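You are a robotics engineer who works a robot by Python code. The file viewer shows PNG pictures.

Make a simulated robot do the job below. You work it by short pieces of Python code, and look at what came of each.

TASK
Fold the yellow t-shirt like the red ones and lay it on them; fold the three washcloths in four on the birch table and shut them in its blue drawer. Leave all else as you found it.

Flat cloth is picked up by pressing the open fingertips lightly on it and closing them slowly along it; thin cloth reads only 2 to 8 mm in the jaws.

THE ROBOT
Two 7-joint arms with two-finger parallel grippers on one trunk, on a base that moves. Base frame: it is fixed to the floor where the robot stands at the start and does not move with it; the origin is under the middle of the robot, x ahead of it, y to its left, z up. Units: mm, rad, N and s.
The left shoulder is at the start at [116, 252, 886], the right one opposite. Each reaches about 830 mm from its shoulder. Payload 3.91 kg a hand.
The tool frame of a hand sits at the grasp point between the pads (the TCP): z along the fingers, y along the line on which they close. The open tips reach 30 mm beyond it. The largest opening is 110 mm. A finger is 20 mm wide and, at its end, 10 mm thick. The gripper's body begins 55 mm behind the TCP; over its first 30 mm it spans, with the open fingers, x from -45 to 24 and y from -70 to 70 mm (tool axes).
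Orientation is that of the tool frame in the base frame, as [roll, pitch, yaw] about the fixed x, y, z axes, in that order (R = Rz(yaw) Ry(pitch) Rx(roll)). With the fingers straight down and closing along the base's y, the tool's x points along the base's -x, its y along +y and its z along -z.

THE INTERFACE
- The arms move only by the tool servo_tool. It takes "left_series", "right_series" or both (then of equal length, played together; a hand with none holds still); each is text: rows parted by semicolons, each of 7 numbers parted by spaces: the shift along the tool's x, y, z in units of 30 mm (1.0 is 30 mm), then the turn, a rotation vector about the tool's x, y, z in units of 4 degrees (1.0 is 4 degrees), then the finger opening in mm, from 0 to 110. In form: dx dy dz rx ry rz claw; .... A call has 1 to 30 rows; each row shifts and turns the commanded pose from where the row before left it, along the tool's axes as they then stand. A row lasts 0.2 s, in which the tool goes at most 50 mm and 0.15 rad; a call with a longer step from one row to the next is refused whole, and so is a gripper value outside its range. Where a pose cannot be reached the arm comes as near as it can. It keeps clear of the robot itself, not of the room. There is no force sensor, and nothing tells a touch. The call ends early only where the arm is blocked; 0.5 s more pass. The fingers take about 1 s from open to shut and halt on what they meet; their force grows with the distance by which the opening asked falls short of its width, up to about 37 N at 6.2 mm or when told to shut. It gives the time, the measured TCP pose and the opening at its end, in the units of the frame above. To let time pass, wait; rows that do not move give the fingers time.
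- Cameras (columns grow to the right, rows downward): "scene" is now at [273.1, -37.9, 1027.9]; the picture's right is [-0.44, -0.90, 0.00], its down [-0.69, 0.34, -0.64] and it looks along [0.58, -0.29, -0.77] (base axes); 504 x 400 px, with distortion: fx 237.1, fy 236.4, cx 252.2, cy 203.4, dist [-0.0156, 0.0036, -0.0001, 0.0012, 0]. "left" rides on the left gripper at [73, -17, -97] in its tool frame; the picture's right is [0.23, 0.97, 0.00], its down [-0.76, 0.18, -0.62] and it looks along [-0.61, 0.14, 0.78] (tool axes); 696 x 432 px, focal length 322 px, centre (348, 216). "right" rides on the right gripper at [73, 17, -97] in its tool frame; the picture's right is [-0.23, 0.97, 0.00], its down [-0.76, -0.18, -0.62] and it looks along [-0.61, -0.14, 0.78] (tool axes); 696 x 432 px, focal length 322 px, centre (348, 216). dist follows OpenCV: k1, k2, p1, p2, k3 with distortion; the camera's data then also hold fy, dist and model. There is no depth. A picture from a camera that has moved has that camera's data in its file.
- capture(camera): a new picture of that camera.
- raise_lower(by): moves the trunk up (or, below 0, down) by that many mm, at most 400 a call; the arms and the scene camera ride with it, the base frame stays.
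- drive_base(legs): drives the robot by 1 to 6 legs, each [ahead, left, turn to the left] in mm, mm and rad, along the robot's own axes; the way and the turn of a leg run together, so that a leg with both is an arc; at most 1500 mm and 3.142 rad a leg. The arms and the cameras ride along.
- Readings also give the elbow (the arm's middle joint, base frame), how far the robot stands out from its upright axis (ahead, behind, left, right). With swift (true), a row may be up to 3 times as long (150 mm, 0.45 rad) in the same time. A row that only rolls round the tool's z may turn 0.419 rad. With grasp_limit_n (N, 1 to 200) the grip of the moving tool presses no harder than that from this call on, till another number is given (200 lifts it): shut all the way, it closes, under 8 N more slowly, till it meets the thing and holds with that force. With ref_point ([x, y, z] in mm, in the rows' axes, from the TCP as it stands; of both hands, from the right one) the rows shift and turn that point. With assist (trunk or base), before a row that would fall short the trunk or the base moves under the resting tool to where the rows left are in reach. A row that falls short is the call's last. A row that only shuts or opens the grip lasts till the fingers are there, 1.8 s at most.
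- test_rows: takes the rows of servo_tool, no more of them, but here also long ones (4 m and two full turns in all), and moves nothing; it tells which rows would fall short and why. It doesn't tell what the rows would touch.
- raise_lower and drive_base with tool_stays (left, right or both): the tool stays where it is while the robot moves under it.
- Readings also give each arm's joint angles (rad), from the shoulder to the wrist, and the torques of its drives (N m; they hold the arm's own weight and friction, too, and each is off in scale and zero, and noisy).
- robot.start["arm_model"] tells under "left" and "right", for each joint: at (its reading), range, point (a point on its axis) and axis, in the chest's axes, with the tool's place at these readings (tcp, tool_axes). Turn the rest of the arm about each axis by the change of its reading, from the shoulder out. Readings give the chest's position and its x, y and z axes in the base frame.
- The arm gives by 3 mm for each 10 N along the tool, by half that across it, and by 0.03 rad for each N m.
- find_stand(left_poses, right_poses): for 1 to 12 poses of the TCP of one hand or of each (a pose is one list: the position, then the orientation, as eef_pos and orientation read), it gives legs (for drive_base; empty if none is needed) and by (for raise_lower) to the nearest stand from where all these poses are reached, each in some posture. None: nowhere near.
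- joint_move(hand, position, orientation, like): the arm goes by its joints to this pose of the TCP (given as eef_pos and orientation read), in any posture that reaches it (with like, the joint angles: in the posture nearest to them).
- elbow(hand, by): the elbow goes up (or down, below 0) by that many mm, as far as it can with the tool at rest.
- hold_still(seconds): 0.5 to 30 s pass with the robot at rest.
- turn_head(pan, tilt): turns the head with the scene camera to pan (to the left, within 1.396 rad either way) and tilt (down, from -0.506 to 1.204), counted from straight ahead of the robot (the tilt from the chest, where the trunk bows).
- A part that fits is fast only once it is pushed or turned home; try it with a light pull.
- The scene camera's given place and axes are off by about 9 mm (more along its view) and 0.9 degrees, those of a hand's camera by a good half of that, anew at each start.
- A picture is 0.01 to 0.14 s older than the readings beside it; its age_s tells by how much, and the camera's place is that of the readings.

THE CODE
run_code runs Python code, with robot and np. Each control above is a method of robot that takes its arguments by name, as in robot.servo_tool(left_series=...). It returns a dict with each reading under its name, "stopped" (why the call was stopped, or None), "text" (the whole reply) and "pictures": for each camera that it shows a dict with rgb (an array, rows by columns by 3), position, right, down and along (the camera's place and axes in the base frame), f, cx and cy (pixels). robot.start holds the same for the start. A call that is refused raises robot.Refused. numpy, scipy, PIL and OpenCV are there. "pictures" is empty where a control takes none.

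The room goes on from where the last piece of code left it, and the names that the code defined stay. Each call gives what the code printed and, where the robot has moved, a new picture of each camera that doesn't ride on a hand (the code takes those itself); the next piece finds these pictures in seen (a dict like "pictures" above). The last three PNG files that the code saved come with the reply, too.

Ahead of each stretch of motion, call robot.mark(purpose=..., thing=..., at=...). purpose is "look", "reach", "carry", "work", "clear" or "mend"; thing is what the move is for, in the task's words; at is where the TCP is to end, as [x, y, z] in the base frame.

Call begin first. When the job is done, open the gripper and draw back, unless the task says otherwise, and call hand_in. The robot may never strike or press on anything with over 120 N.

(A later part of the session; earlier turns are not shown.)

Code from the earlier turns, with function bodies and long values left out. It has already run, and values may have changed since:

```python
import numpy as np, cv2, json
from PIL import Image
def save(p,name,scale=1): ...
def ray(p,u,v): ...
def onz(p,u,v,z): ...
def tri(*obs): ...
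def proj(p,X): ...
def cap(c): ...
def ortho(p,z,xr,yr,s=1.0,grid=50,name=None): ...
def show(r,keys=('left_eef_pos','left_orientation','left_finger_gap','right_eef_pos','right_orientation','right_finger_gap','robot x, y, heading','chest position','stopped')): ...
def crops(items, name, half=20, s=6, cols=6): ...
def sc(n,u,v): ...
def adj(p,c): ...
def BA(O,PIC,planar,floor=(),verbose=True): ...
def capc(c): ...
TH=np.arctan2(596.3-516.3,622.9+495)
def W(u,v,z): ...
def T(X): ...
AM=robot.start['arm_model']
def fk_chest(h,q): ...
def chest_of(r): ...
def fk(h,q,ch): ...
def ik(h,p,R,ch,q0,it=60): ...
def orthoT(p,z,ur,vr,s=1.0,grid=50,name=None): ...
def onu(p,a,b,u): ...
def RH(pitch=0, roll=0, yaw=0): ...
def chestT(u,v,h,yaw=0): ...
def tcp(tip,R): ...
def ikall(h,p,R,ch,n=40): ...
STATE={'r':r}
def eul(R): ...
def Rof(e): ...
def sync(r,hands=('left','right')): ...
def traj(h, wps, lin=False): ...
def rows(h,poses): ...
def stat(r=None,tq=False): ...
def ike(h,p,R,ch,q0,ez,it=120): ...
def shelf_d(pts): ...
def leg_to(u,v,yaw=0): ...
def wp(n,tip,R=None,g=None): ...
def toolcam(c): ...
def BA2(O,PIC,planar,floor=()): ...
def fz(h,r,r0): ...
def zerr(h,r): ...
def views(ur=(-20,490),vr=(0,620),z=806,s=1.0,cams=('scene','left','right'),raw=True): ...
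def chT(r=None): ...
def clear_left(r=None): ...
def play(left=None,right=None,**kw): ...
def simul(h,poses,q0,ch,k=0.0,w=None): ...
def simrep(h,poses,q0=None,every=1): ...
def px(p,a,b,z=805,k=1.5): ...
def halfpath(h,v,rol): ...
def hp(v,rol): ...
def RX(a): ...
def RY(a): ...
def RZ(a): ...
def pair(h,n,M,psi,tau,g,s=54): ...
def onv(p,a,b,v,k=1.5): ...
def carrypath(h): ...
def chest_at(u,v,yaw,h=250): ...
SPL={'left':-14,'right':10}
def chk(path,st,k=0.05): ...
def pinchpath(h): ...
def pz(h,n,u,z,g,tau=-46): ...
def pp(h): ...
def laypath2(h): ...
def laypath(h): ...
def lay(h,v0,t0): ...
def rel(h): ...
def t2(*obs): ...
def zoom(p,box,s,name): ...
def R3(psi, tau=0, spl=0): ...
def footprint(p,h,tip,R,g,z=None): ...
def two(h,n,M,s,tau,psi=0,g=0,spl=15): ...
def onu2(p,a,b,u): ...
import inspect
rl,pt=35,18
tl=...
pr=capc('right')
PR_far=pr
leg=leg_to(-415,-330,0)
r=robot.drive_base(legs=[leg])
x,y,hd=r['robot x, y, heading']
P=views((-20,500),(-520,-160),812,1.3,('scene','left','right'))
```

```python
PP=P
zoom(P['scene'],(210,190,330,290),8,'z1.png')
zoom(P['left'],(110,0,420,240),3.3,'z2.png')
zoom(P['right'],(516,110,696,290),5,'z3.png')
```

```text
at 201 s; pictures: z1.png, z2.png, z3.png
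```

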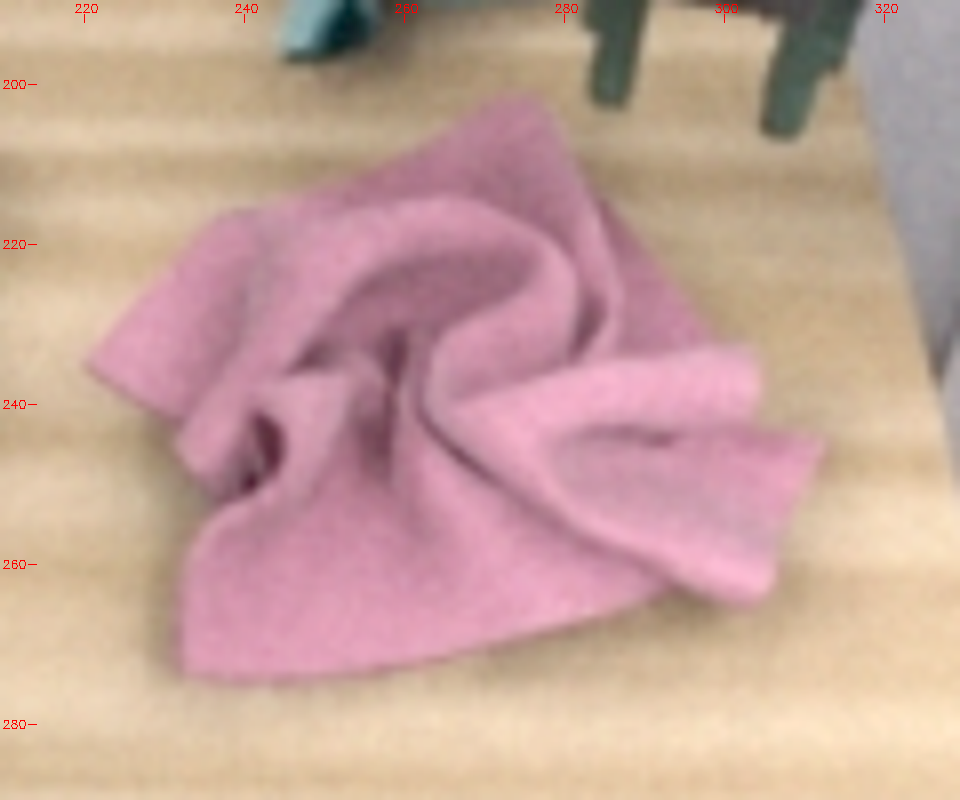

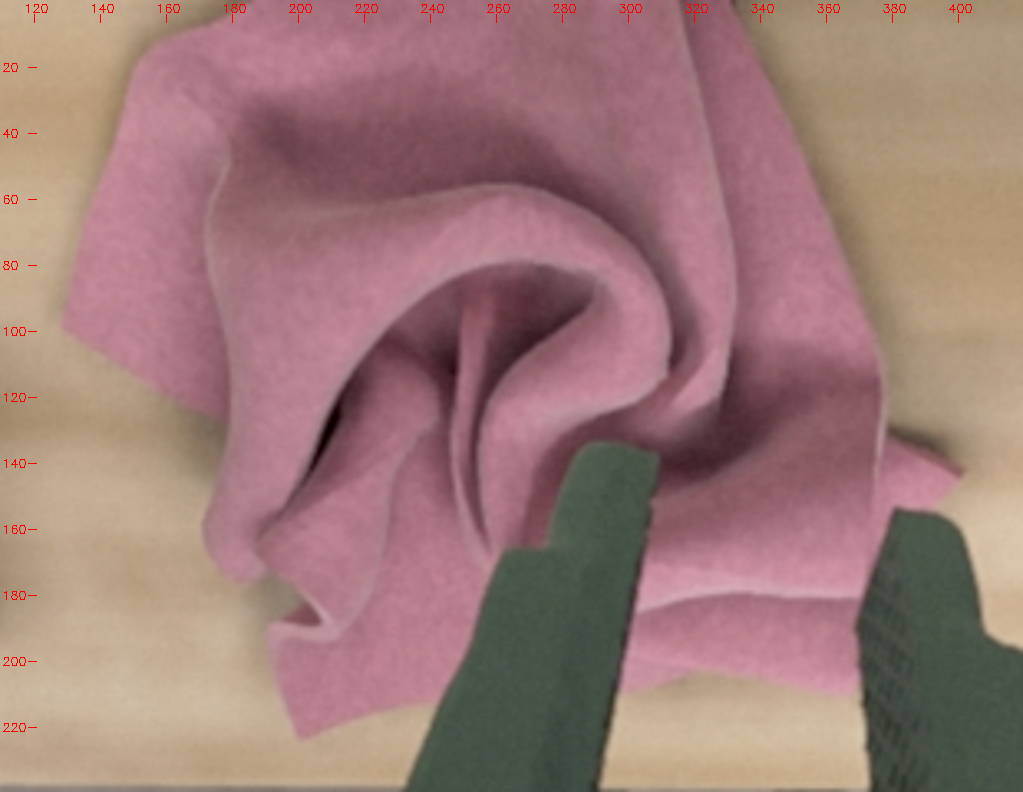

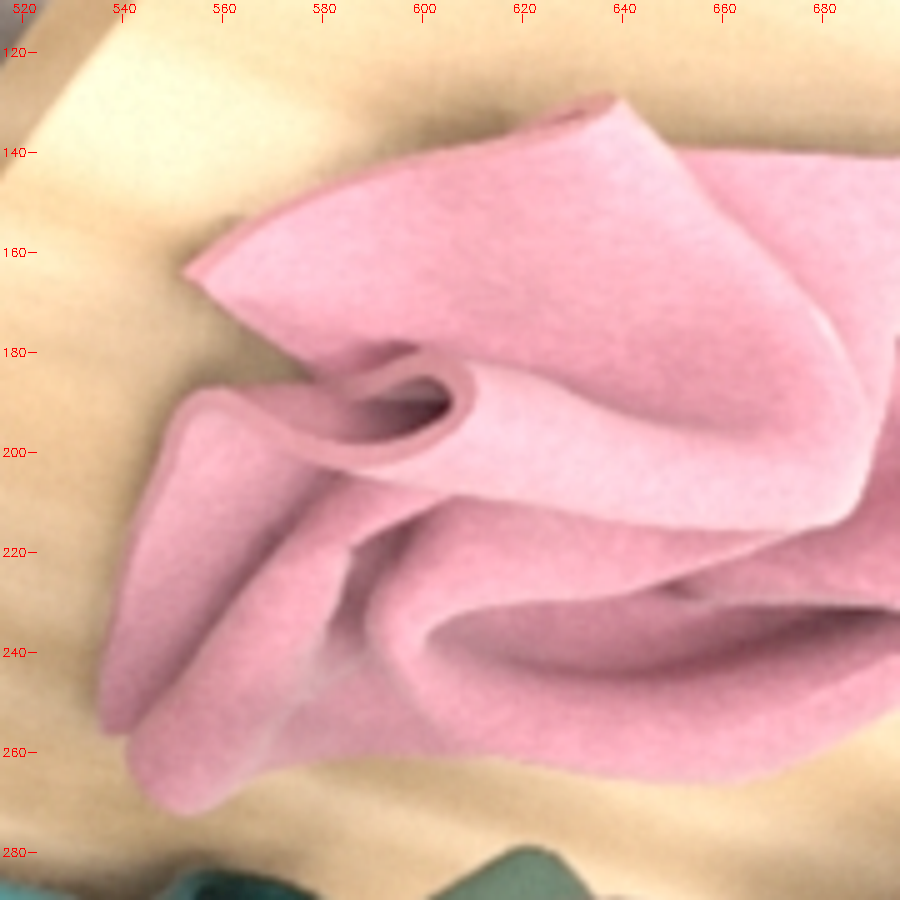

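```python
S,L,Rr=PP['scene'],PP['left'],PP['right']
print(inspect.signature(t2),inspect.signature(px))
def tt(name,*obs):
    print(name,t2(*[(p,a,b,1) for p,a,b in obs]))
tt('A',(S,220,235),(L,128,99))
tt('A2',(PR_far,238.5,82.5),(L,128,99))
tt('B',(S,232.5,273.5),(L,200,223.5))
tt('D',(S,312.5,244.5),(L,401,143),(Rr,552,164))
tt('D2',(L,401,143),(Rr,552,164))
tt('E',(S,305,264),(Rr,639,129))
tt('E2',(L,369,210),(Rr,639,129))
tt('loop',(S,303,234),(Rr,600,198))
tt('knee',(S,265,240),(Rr,689,205))
tt('Bfold',(S,233.5,258),(L,191,189))
for z in(803,808,815):
    print(z,'B',px(S,232.5,273.5,z,1),px(L,200,223.5,z,1),'D',px(S,312.5,244.5,z,1),px(L,401,143,z,1),px(Rr,552,164,z,1))
```

```text
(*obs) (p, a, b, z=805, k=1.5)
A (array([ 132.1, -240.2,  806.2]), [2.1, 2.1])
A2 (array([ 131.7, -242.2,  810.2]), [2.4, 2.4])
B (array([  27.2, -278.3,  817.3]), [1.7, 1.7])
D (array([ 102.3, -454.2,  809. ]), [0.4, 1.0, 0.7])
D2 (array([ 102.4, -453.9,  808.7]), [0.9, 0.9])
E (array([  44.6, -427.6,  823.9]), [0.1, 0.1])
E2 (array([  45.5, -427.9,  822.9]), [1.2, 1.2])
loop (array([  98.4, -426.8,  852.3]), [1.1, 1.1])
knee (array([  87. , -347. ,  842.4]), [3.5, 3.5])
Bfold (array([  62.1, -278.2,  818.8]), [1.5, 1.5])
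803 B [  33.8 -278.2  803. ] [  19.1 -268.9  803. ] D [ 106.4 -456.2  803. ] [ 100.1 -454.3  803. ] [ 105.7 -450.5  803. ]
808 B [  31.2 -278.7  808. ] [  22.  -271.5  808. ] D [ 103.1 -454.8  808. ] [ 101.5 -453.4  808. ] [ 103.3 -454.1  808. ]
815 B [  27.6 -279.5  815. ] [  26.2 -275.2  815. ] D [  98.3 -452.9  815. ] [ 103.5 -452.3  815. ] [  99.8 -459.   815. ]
at 201 s; pictures: none, as the robot has not moved
```

```python
print(SPL)
def dirv(a): return np.array([np.cos(np.radians(a)),np.sin(np.radians(a)),0])
RB=R3(90,12,-22);RDp=R3(156,16,-6)
tB=np.array([42,-303,808.]);tD=np.array([76,-426,808.])
tl=traj('left',[wp(5,(60,-300,930),R3(125,10,-15),34),wp(4,tB-RB[:,2]*70,RB,34)])
tr=traj('right',[wp(5,(60,-530,950),R3(110,12,0),34),wp(4,tD-RDp[:,2]*70,RDp,34)])
simrep('left',tl);simrep('right',tr)
tl2=traj('left',[wp(5,(60,-300,930),R3(125,10,-15),34),wp(4,tB-RB[:,2]*70,RB,34),wp(3,tB,RB,34)])
tr2=traj('right',[wp(5,(60,-530,950),R3(110,12,0),34),wp(4,tD-RDp[:,2]*70,RDp,34),wp(3,tD,RDp,34)])
print(play(tl2,tr2,test=True))
```

```text
{'left': -14, 'right': 10}
shelf [761, 729, 701, 676, 656, 639, 622, 609, 601]
left end q [ 1.76  0.67 -1.33  2.16 -1.91  1.33 -0.16] elb [ -82.  103. 1026.] min elbow z 1026 max err 0.0 min margin [1.   0.47 1.23 0.35 0.94 0.23 2.02]
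right end q [ 1.86  0.7  -1.38  2.08  1.29 -1.44 -1.35] elb [ -79. -778. 1053.] min elbow z 1053 max err 0.0 min margin [0.92 1.1  1.18 0.41 1.37 0.19 1.65]
every row is in reach
None
at 201 s; pictures: scene
```

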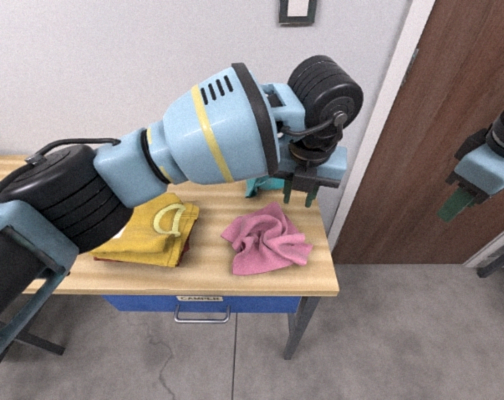

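```python
robot.mark(purpose='reach',thing='pink washcloth',at=[float(x) for x in tl[-1][0]])
play(tl,tr)
P=views((-20,260),(-500,-220),812,1.7,('scene','left','right'))
```

```text
left tip(T) [  28.1 -276.6  871.7] err [-0.5  0.1  0.2] rot err 0.006 gap 33.1 q [ 1.81  0.68 -1.39  2.17 -1.9   1.29 -0.15] elb [ -81.  106. 1038.] 
right tip(T) [  61.4 -439.2  874.9] err [-0.2  1.3  0. ] rot err 0.003 gap 33.8 q [ 1.86  0.7  -1.38  2.07  1.29 -1.44 -1.36] elb [ -80. -776. 1051.] 
t 204.2 stopped None
at 204 s; pictures: scene, left.png, right.png, o1.png
```

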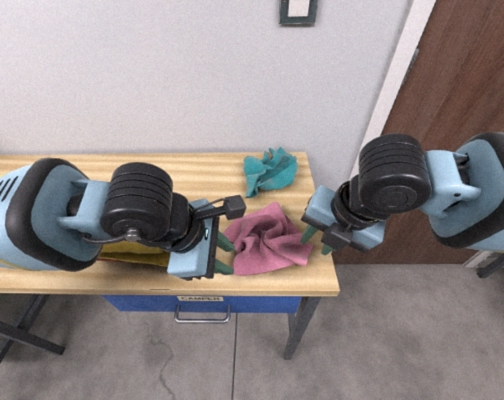

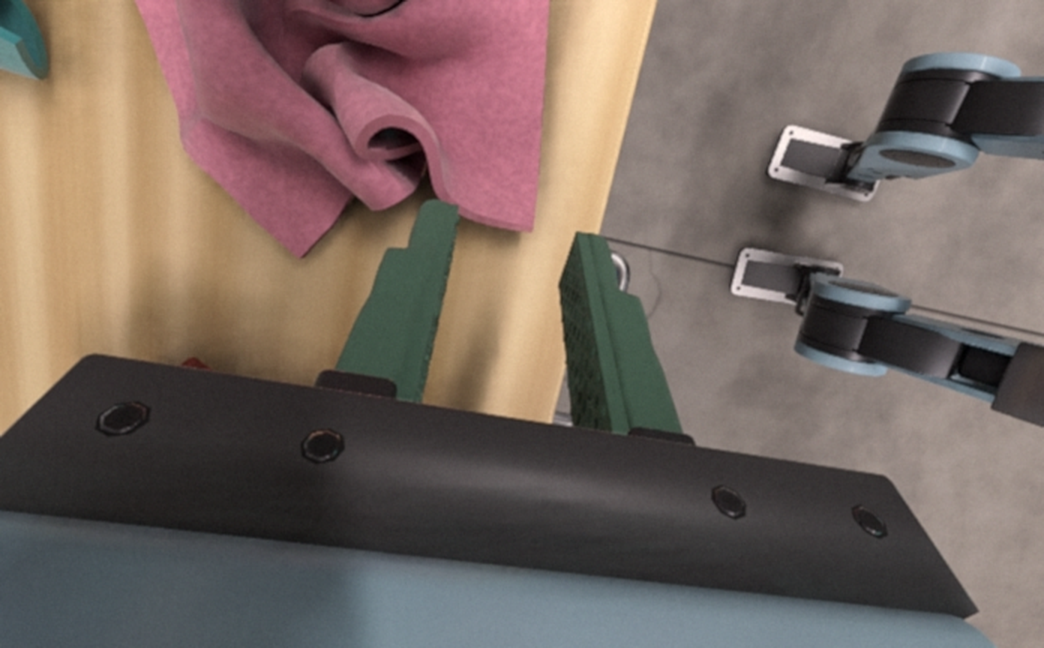

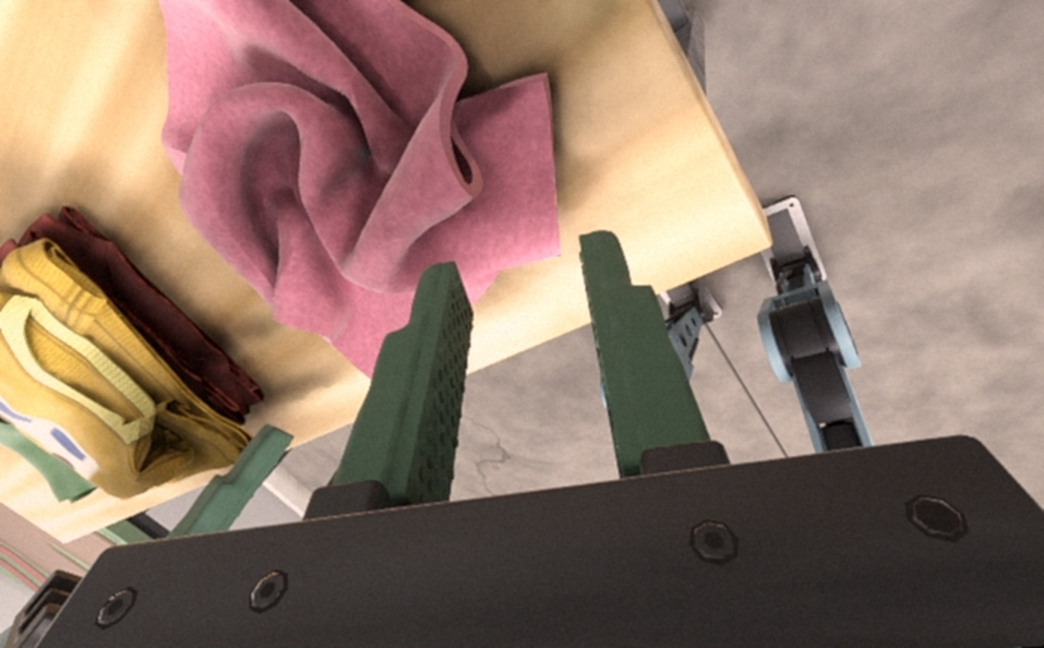

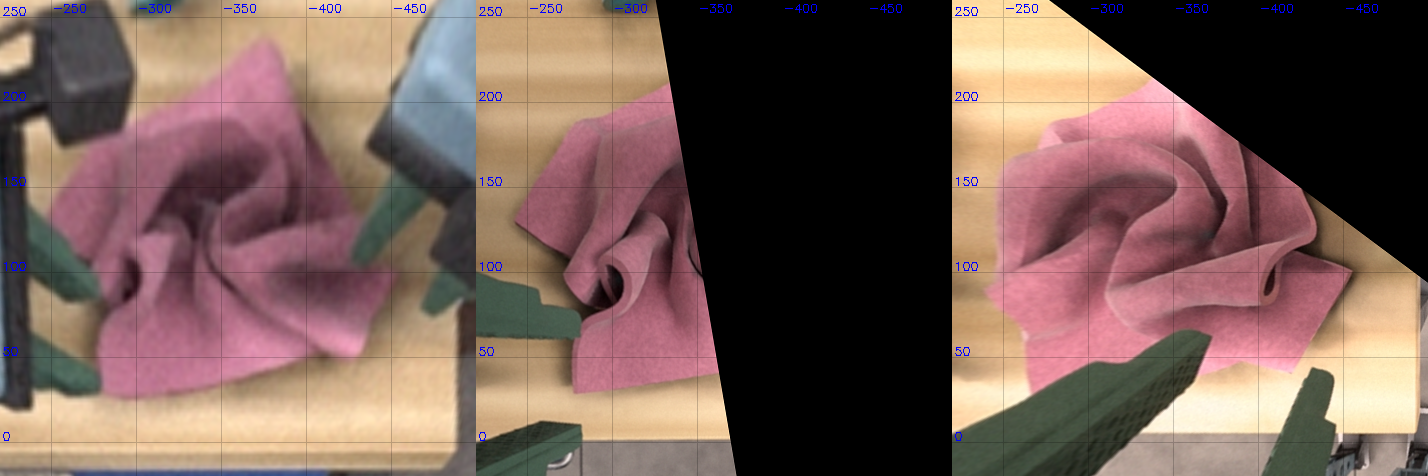

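```python
L2,R2=P['left'],P['right']
tt('B',(L2,532/1.5,231/1.5),(L,200,223.5))
tt('B+S',(L2,532/1.5,231/1.5),(S,232.5,273.5))
tt('D',(R2,547/1.5,74/1.5),(Rr,552,164))
tt('E',(R2,559/1.5,255/1.5),(Rr,639,129))
tt('loop',(R2,474/1.5,195/1.5),(Rr,609,188))
tt('knee',(R2,345/1.5,278/1.5),(Rr,689,205))
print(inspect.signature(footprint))
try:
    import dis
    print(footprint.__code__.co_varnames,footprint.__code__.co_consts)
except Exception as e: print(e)
def proj(p,X):
    d=W(*X)-np.array(p['position']);z=d@np.array(p['along'])
    return np.array([p['cx']+p['f']*(d@np.array(p['right']))/z,p['cy']+p['f']*(d@np.array(p['down']))/z])
import cv2
def drawtips(p,tip,R,g,name,box=None,s=2,ups=(0,)):
    im=cv2.resize(np.array(p['rgb']),None,fx=s,fy=s,interpolation=cv2.INTER_CUBIC)
    for up in ups:
        for sg in(1,-1):
            c=[np.array(tip)-R[:,2]*up+R[:,0]*a+R[:,1]*sg*(g/2+b) for a,b in((-10,0),(10,0),(10,10),(-10,10))]
            cv2.polylines(im,[np.array([(proj(p,x)+.5)*s for x in c]).astype(np.int32)],True,(255,255,0) if up==0 else (0,255,255),1)
    if box: im=im[int(box[1]*s):int(box[3]*s),int(box[0]*s):int(box[2]*s)]
    Image.fromarray(im).save(name)
drawtips(L2,tB,RB,34,'z1.png',(150,0,480,220),3,(0,20))
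drawtips(R2,tD,RDp,34,'z2.png',(150,0,480,260),3,(0,20,45))
```

```text
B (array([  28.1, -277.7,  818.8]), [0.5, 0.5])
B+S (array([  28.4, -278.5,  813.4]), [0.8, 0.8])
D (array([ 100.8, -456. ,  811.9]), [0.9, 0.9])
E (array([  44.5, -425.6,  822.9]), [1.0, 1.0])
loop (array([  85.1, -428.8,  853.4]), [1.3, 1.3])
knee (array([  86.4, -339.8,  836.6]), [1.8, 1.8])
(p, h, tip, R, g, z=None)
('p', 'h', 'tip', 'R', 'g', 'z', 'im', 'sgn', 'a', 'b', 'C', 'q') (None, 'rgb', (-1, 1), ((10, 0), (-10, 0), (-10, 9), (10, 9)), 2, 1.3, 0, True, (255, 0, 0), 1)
at 204 s; pictures: z1.png, z2.png
```

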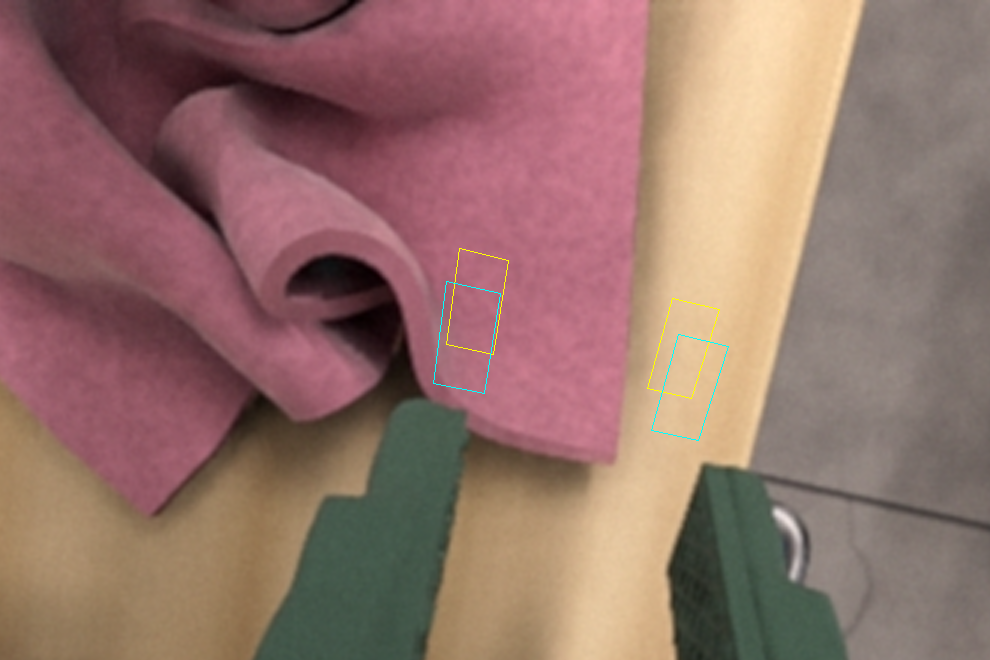

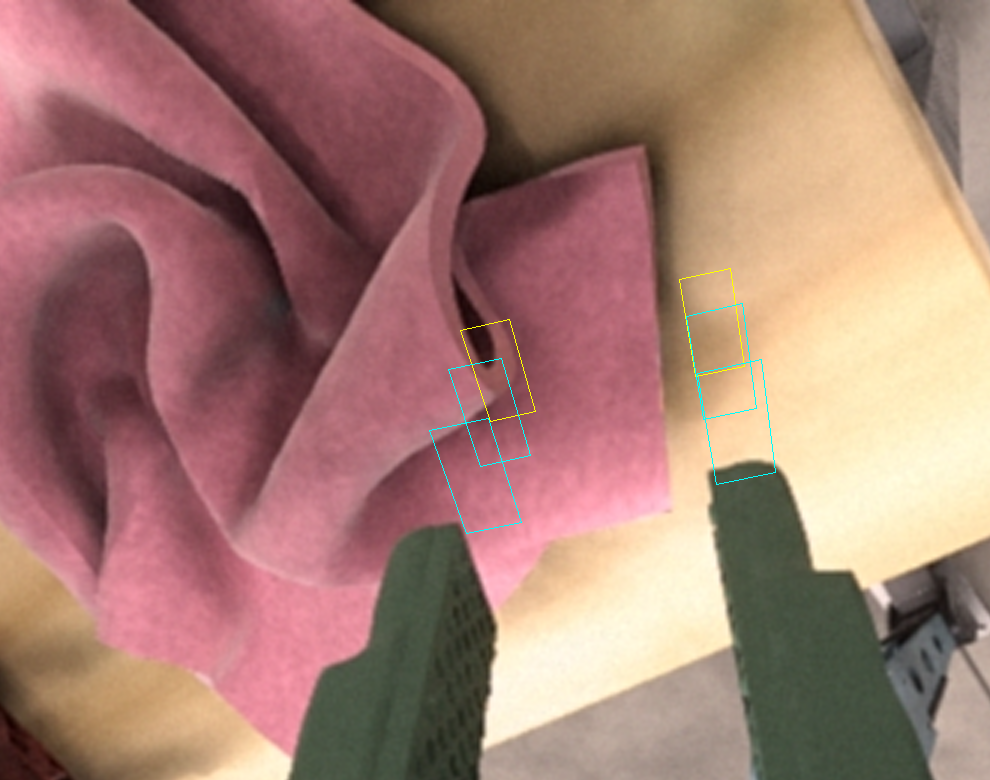

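```python
nD=np.array([.474,.88,0]);Pe=np.array([77.5,-443.3,0])
RB1=R3(92,10,-20);RB2=R3(92,3,-18)
RD1=R3(152,27,-13);RD2=R3(152,3,-10)
tB=np.array([42.5,-303,806.5])
tD1=Pe+nD*14+[0,0,816];tD=Pe+nD*12+[0,0,804.]
tl=traj('left',[wp(2,tB-RB1[:,2]*42+[0,0,0],RB1,34),wp(2,tB-RB1[:,2]*12,RB1,34),wp(3,tB,RB2,34)])
tr=traj('right',[wp(2,tD1-RD1[:,2]*42,RD1,30),wp(2,tD1-RD1[:,2]*3,RD1,30),wp(3,tD,RD2,33)])
play(tl,tr,test=True)
drawtips(R2,tD1,RD1,30,'z2.png',(150,0,480,260),3,(0,20,42))
```

```text
every row is in reach
at 204 s; pictures: scene, z2.png
```

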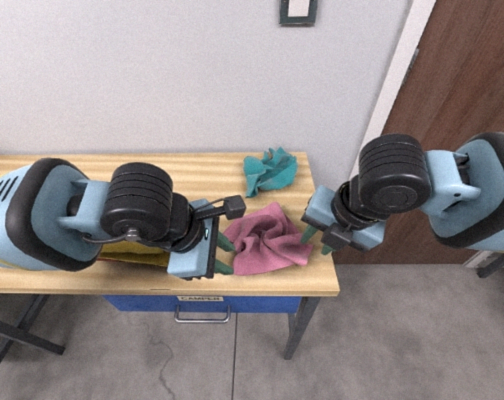

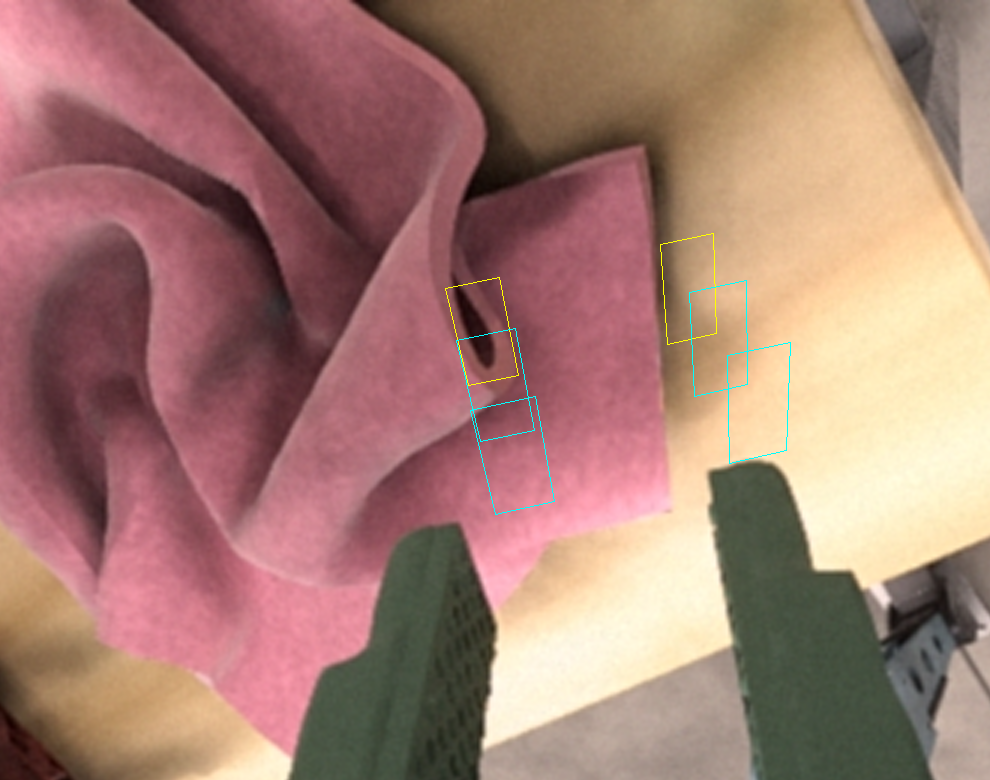

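```python
eD=np.array([-.88,.474,0])
tr=traj('right',[wp(2,tD1-RD1[:,2]*36+eD*7,RD1,30),wp(2,tD1-RD1[:,2]*3+eD*2,RD1,30),wp(3,tD,RD2,33)])
robot.mark(purpose='reach',thing='pink washcloth',at=[float(x) for x in tl[-1][0]])
play(tl,tr)
save(capc('left'),'left.png',1.5);save(capc('right'),'right.png',1.5)
```

```text
left tip(T) [  42.5 -301.9  809.1] err [-0.4  1.1  2.6] rot err 0.008 gap 33.1 q [ 1.76  0.53 -1.46  1.92 -1.85  1.29 -0.17] elb [ -61.   62. 1013.] 
right tip(T) [  83.7 -429.7  809. ] err [0.  2.8 5. ] rot err 0.013 gap 33.4 q [ 1.84  0.5  -1.52  1.86  1.16 -1.56 -1.29] elb [ -49. -717. 1033.] 
t 206.6 stopped None
at 207 s; pictures: scene, left.png, right.png
```

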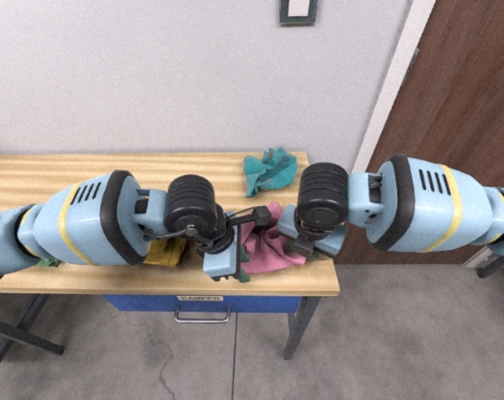

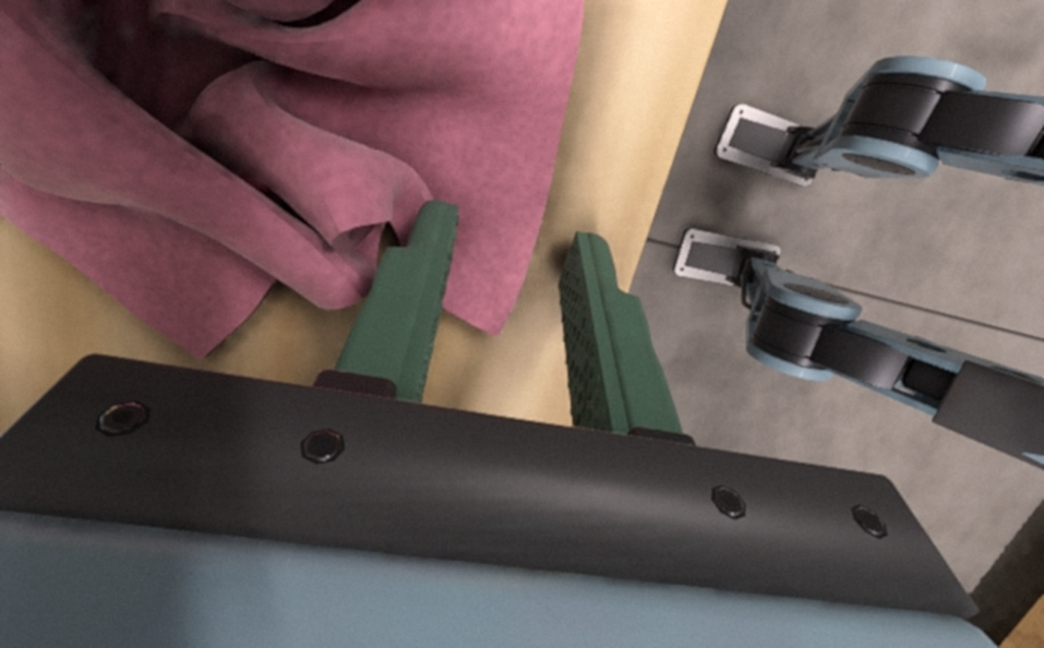

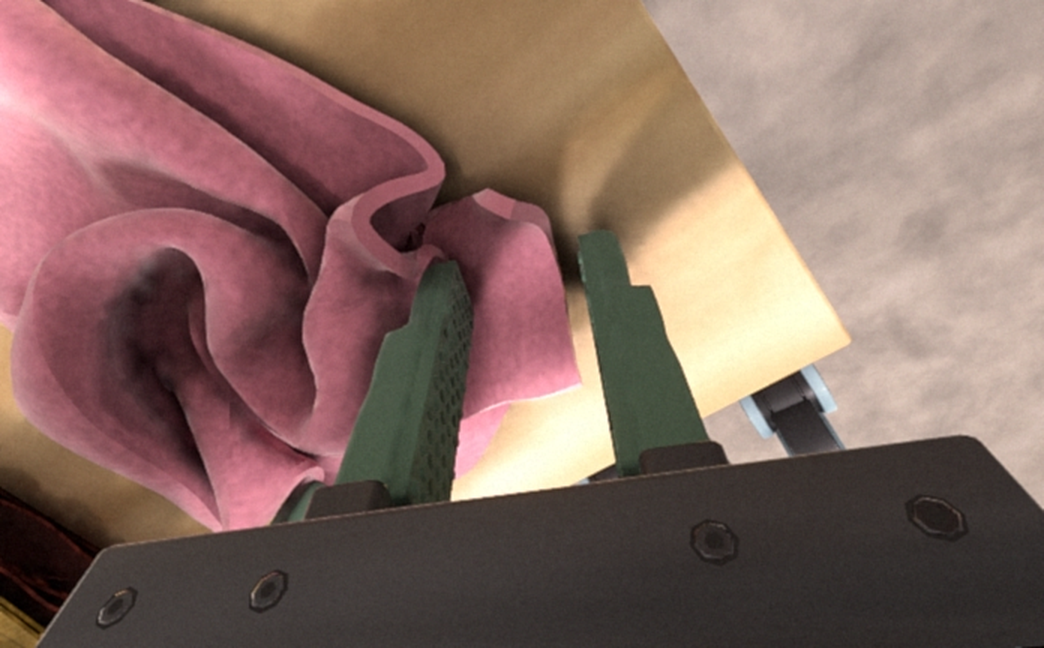

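```python
pr=capc('right');zoom(pr,(220,90,430,280),4.6,'z1.png')
```

```text
at 207 s; pictures: z1.png
```

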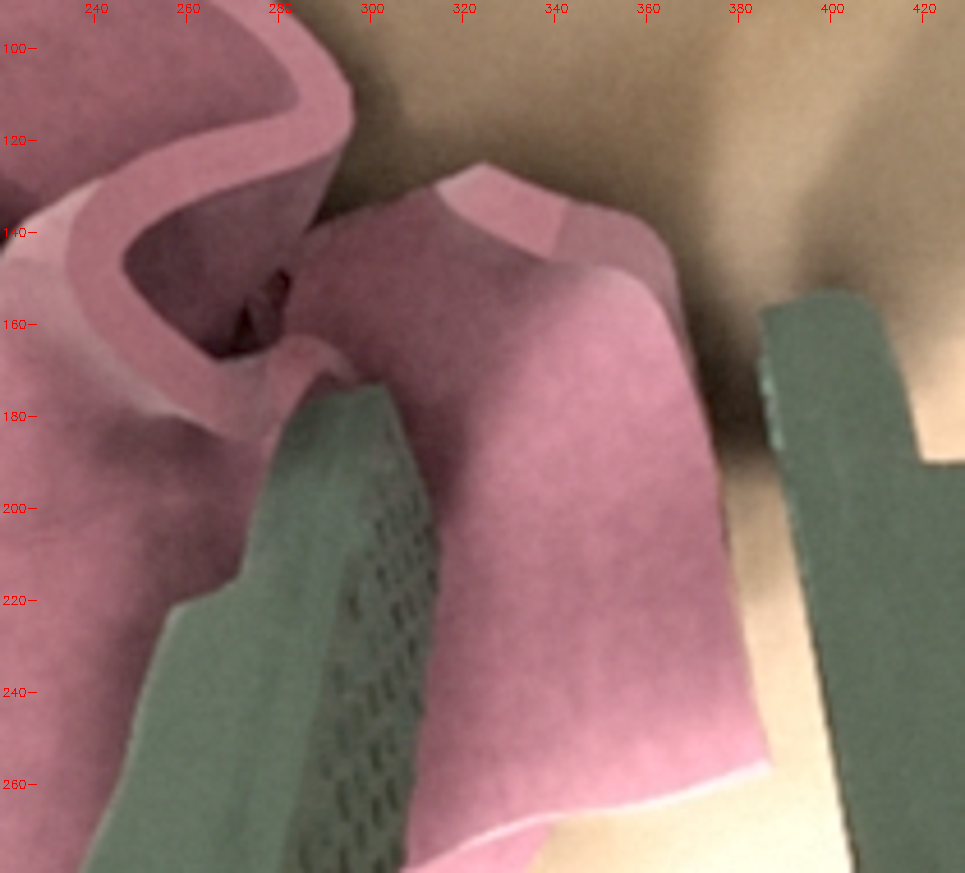

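```python
nB=dirv(2)
wl=[];wr=[]
for i,g in enumerate((29,24,19,14,9,4,0)):
    f=(i+1)/7
    wl.append(wp(1,tB+nB*(34-max(g,4))/2*.85+[0,0,.3*f],R3(92,3+7*min(1,2*f),-18),g))
    wr.append(wp(1,tD+nD*(33-max(g,4))/2*.85+[0,0,.8],R3(152,3+11*min(1,2*f),-10),g))
wl.append((1,None,None,0));wr.append((1,None,None,0))
tl=traj('left',wl,True);tr=traj('right',wr,True)
robot.mark(purpose='reach',thing='pink washcloth',at=[float(x) for x in tl[-1][0]])
play(tl,tr)
save(capc('left'),'left.png',1.5);save(capc('right'),'right.png',1.5)
```

```text
left tip(T) [  54.3 -303.   809.5] err [-0.9 -0.4  2.6] rot err 0.006 gap 2.8 q [ 1.76  0.54 -1.48  1.96 -1.99  1.26 -0.14] elb [ -62.   63. 1013.] 
right tip(T) [  88.4 -421.1  809.4] err [-0.8  0.7  4.5] rot err 0.004 gap 5.0 q [ 1.78  0.58 -1.48  1.94  1.07 -1.4  -1.27] elb [ -66. -743. 1020.] 
t 208.8 stopped None
at 209 s; pictures: scene, left.png, right.png
```

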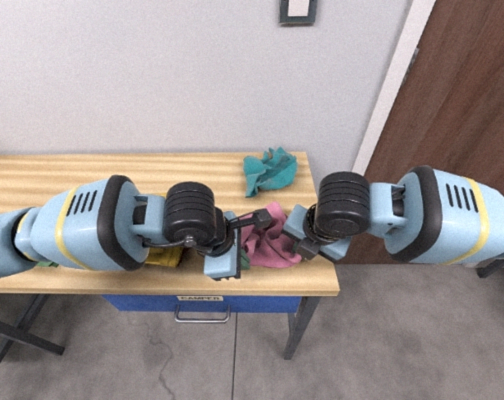

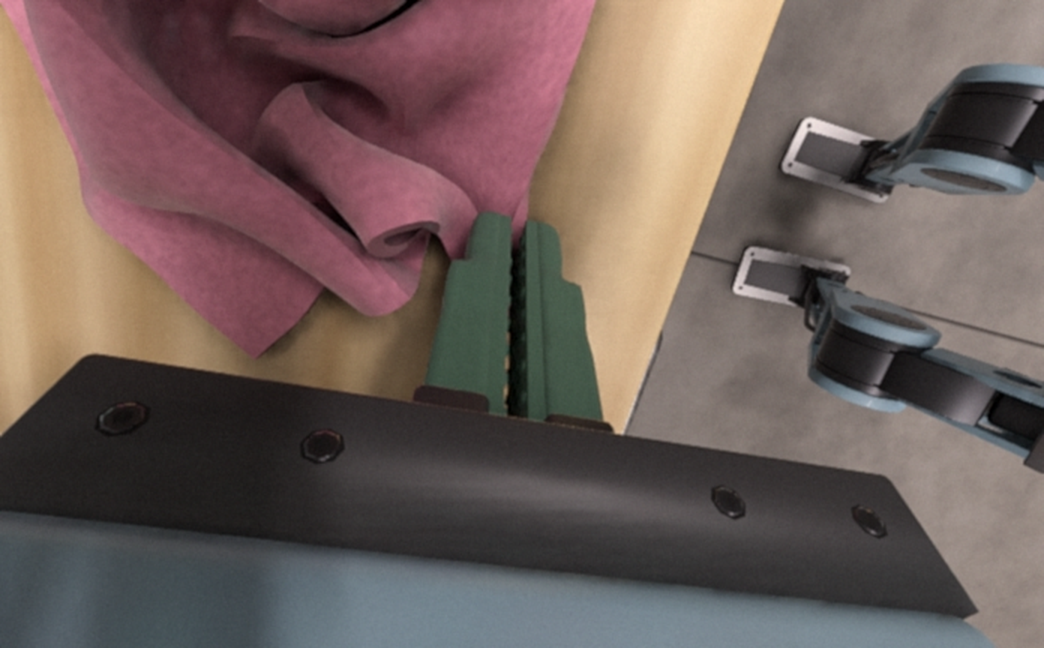

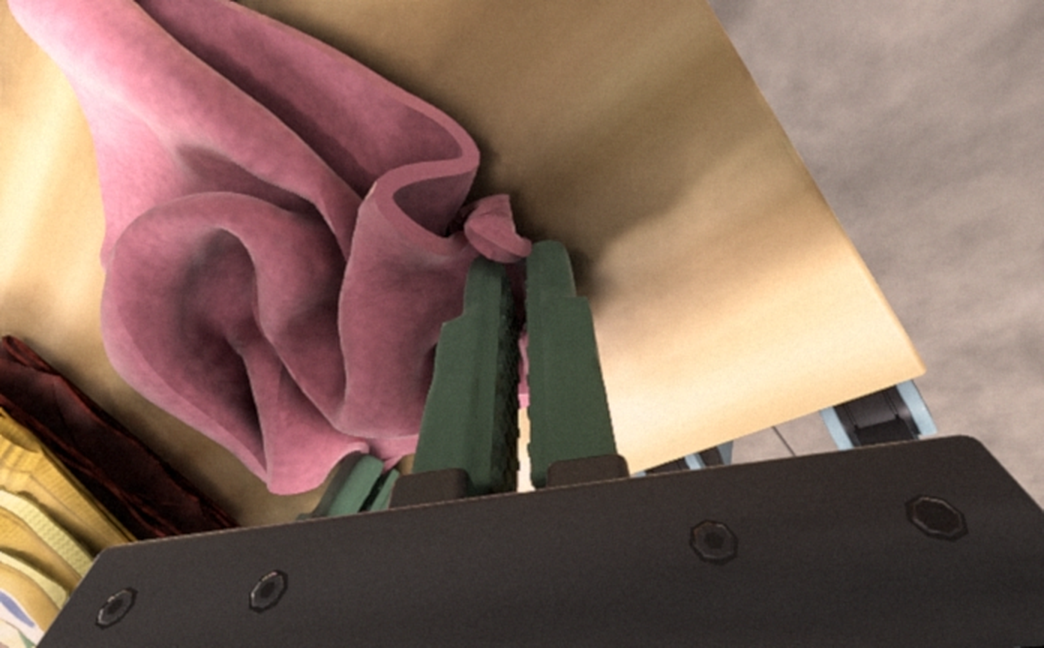

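```python
def liftpath(h):
    if h=='left':
        w=[wp(3,(60,-292,870),R3(91,10,-17),0)]
    else:
        w=[wp(3,(78,-428,870),R3(132,12,-2),0)]
    w+=[two(h,4,(60,-348,980),180,15,0,0,13) if h=='left' else wp(4,(62,-438,980),R3(100,15,10),0)]
    w+=[two(h,4,(30,-343,1085),205,20,0,0,15)]
    return traj(h,w)
tl=liftpath('left');tr=liftpath('right')
simrep('left',tl);simrep('right',tr);play(tl,tr,test=True)
```

```text
shelf [630, 626, 622, 618, 613, 609, 606, 604, 601, 599, 598]
left end q [ 2.25  0.65 -1.15  2.11 -1.5   1.65 -0.13] elb [ -74.   99. 1164.] min elbow z 1023 max err 0.0 min margin [0.72 0.94 1.1  0.41 0.92 0.36 2.83]
right end q [ 2.12  0.66 -1.    2.13  1.6  -1.76 -0.16] elb [ -71. -770. 1133.] min elbow z 1027 max err 0.0 min margin [0.84 0.98 1.12 0.38 1.26 0.25 1.82]
every row is in reach
at 209 s; pictures: scene
```

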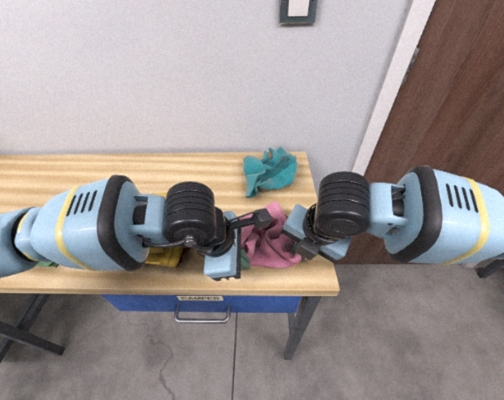

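```python
robot.mark(purpose='work',thing='pink washcloth',at=[float(x) for x in tl[-1][0]])
play(tl,tr)
P={c:capc(c) for c in('scene','left','right')}
save(P['scene'],'scene.png',2);save(P['left'],'left.png',1.5);save(P['right'],'right.png',1.5)
```

```text
left tip(T) [  28.8 -241.5 1086.4] err [-1.1 -0.8  1.4] rot err 0.01 gap 2.5 q [ 2.25  0.65 -1.15  2.11 -1.5   1.64 -0.13] elb [ -73.  100. 1165.] 
right tip(T) [  29.1 -442.4 1085.7] err [-1.1  3.1  0.8] rot err 0.003 gap 4.6 q [ 2.13  0.66 -1.01  2.13  1.61 -1.76 -0.15] elb [ -70. -768. 1136.] 
t 211.7 stopped None
at 213 s; pictures: scene, scene.png, left.png, right.png
```

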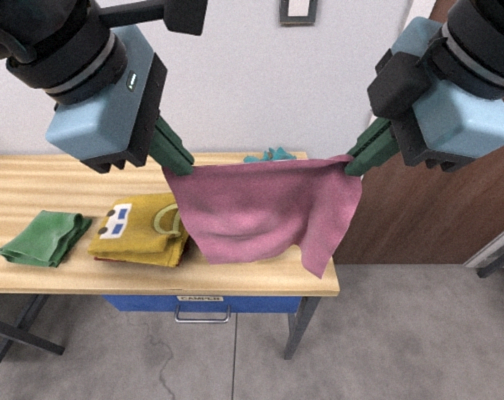

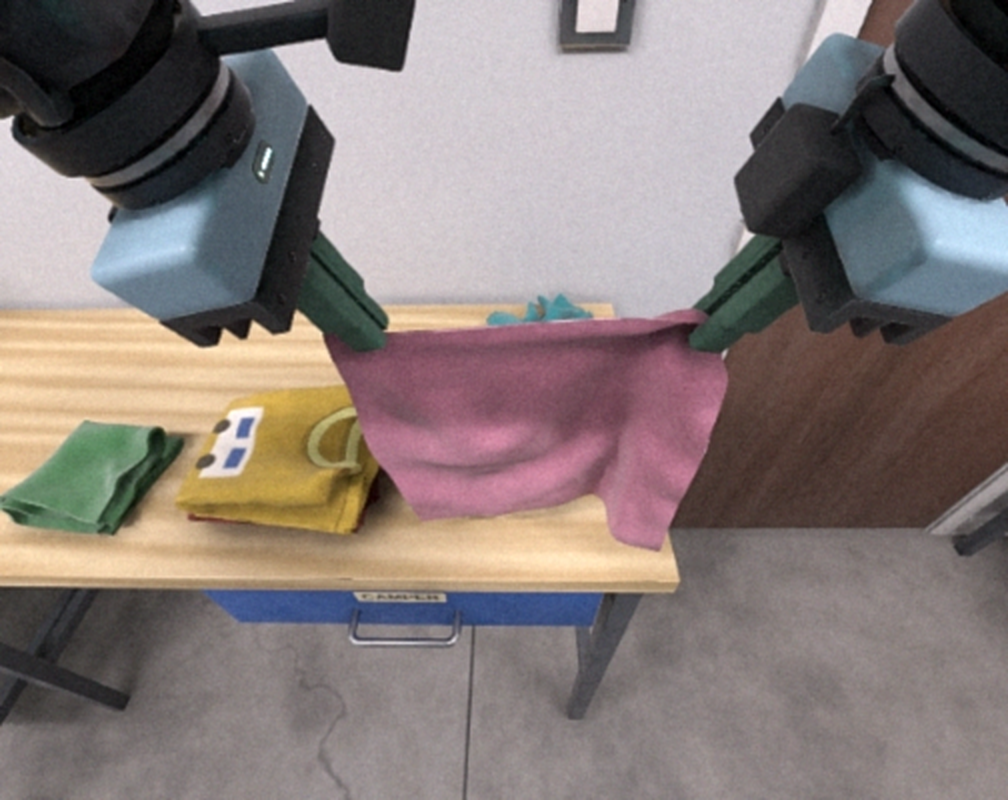

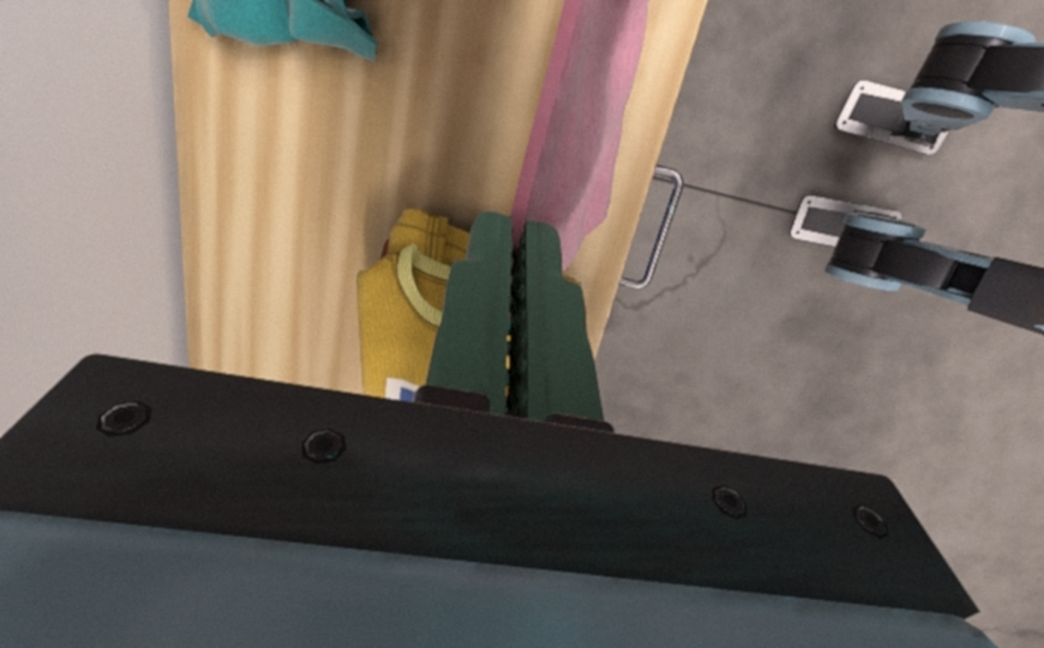

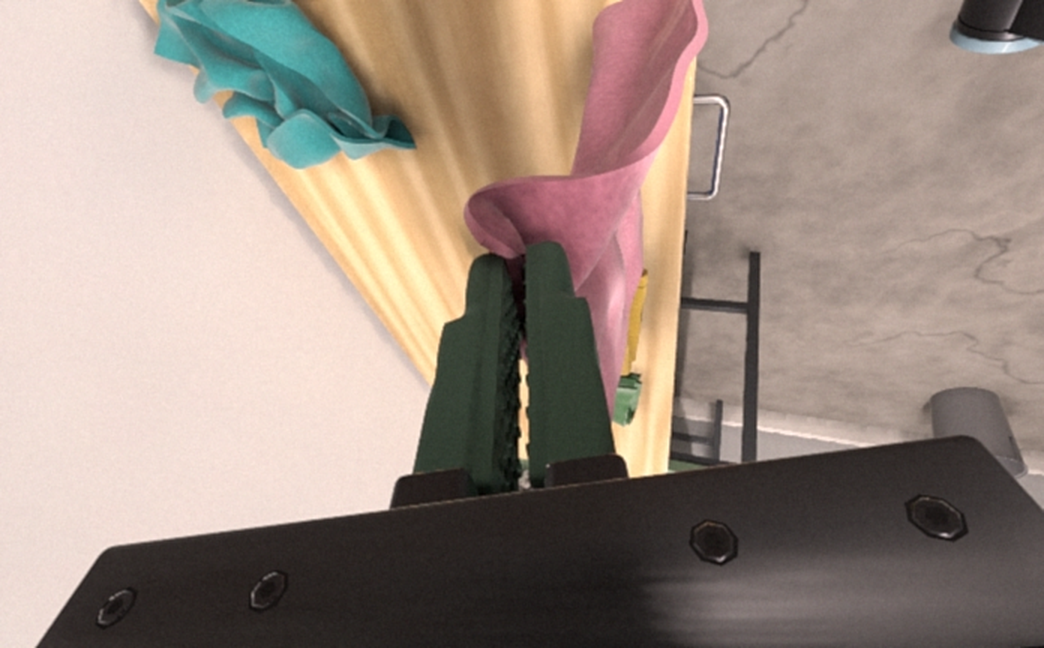

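```python
zoom(P['scene'],(290,130,390,290),6,'z1.png')
zoom(P['right'],(290,0,490,220),4.4,'z2.png')
S=P['scene']
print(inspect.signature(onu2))
def onu(p,a,b,u):
    X0=px(p,a,b,800,1);X1=px(p,a,b,1000,1);f=(u-X0[0])/(X1[0]-X0[0]);return X0+f*(X1-X0)
for n,a,b in(('TL',162,168),('BL',210,261),('BR',329.5,275),('pleat',298,247),('R',363,185),('TR',351,156),('ltip',188,174),('rtip',351,175)):
    print(n,[onu(S,a,b,u).round(0) for u in(10,30,50)])
tt('BR',(S,329.5,275),(P['right'],640/1.5,3/1.5))
```

```text
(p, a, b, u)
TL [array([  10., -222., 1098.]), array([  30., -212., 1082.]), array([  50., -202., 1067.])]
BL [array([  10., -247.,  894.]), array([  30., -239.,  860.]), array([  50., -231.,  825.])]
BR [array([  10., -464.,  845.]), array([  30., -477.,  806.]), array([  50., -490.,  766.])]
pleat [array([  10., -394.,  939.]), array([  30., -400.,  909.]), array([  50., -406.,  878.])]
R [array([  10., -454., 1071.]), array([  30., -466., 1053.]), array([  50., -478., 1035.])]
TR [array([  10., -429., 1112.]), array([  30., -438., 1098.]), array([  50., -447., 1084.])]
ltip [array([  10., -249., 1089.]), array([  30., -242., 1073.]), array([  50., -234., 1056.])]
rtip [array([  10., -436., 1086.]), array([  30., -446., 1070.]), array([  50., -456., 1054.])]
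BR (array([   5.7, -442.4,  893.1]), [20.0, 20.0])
at 213 s; pictures: z1.png, z2.png
```

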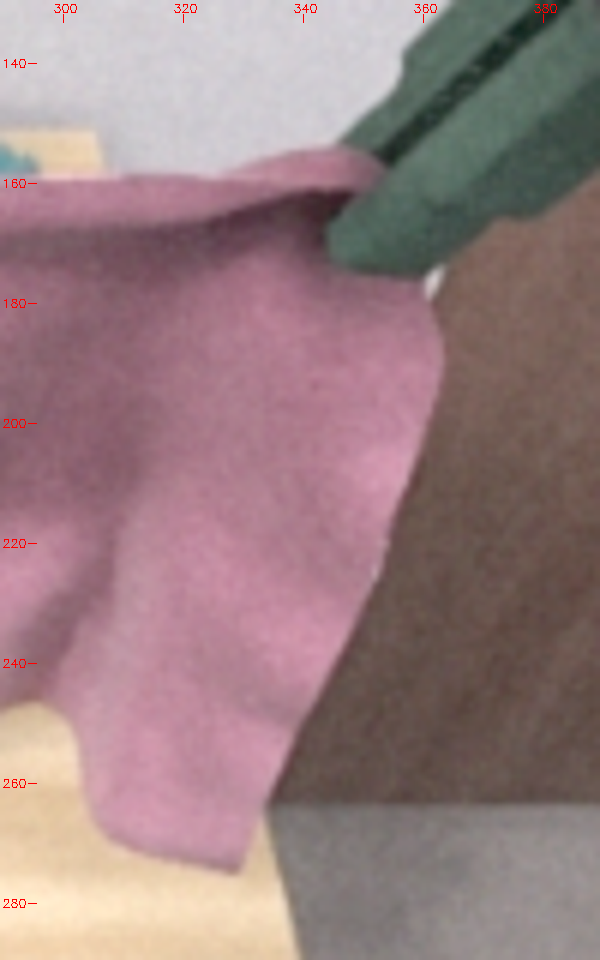

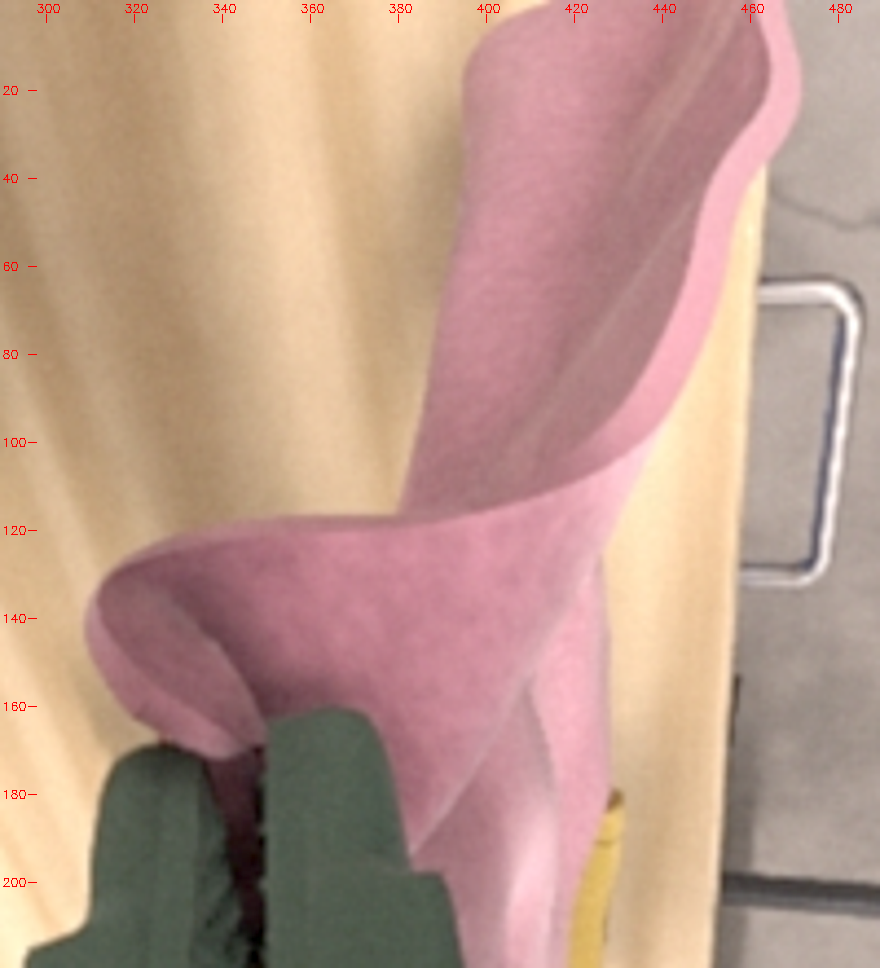

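```python
for sp in(0,-6):
    tl=traj('left',[wp(4,(24,-251,1070),R3(90,22,-15),0)])
    tr=traj('right',[wp(4,(24,-451,1072),R3(90,22,sp),0)])
    simrep('right',tr);play(tl,tr,test=True)
print(AM['right']['range'])
```

```text
right end q [ 2.22  0.56 -1.14  2.14  1.55 -1.93 -0.04] elb [ -55. -737. 1160.] min elbow z 1142 max err 0.0 min margin [0.74 0.96 1.43 0.37 1.27 0.07 2.87]
every row is in reach
right end q [ 2.26  0.5  -1.19  2.1   1.55 -2.01 -0.  ] elb [ -49. -719. 1172.] min elbow z 1145 max err 0.0 min margin [0.71 0.9  1.37 0.38 1.27 0.   2.88]
every row is in reach
[[-1.15192, 2.96706], [-0.40143, 2.56563], [-2.56563, 2.56563], [0.03491, 2.51327], [-2.86234, 2.86234], [-2.00713, 2.00713], [-3.00197, 3.00197]]
at 215 s; pictures: scene
```

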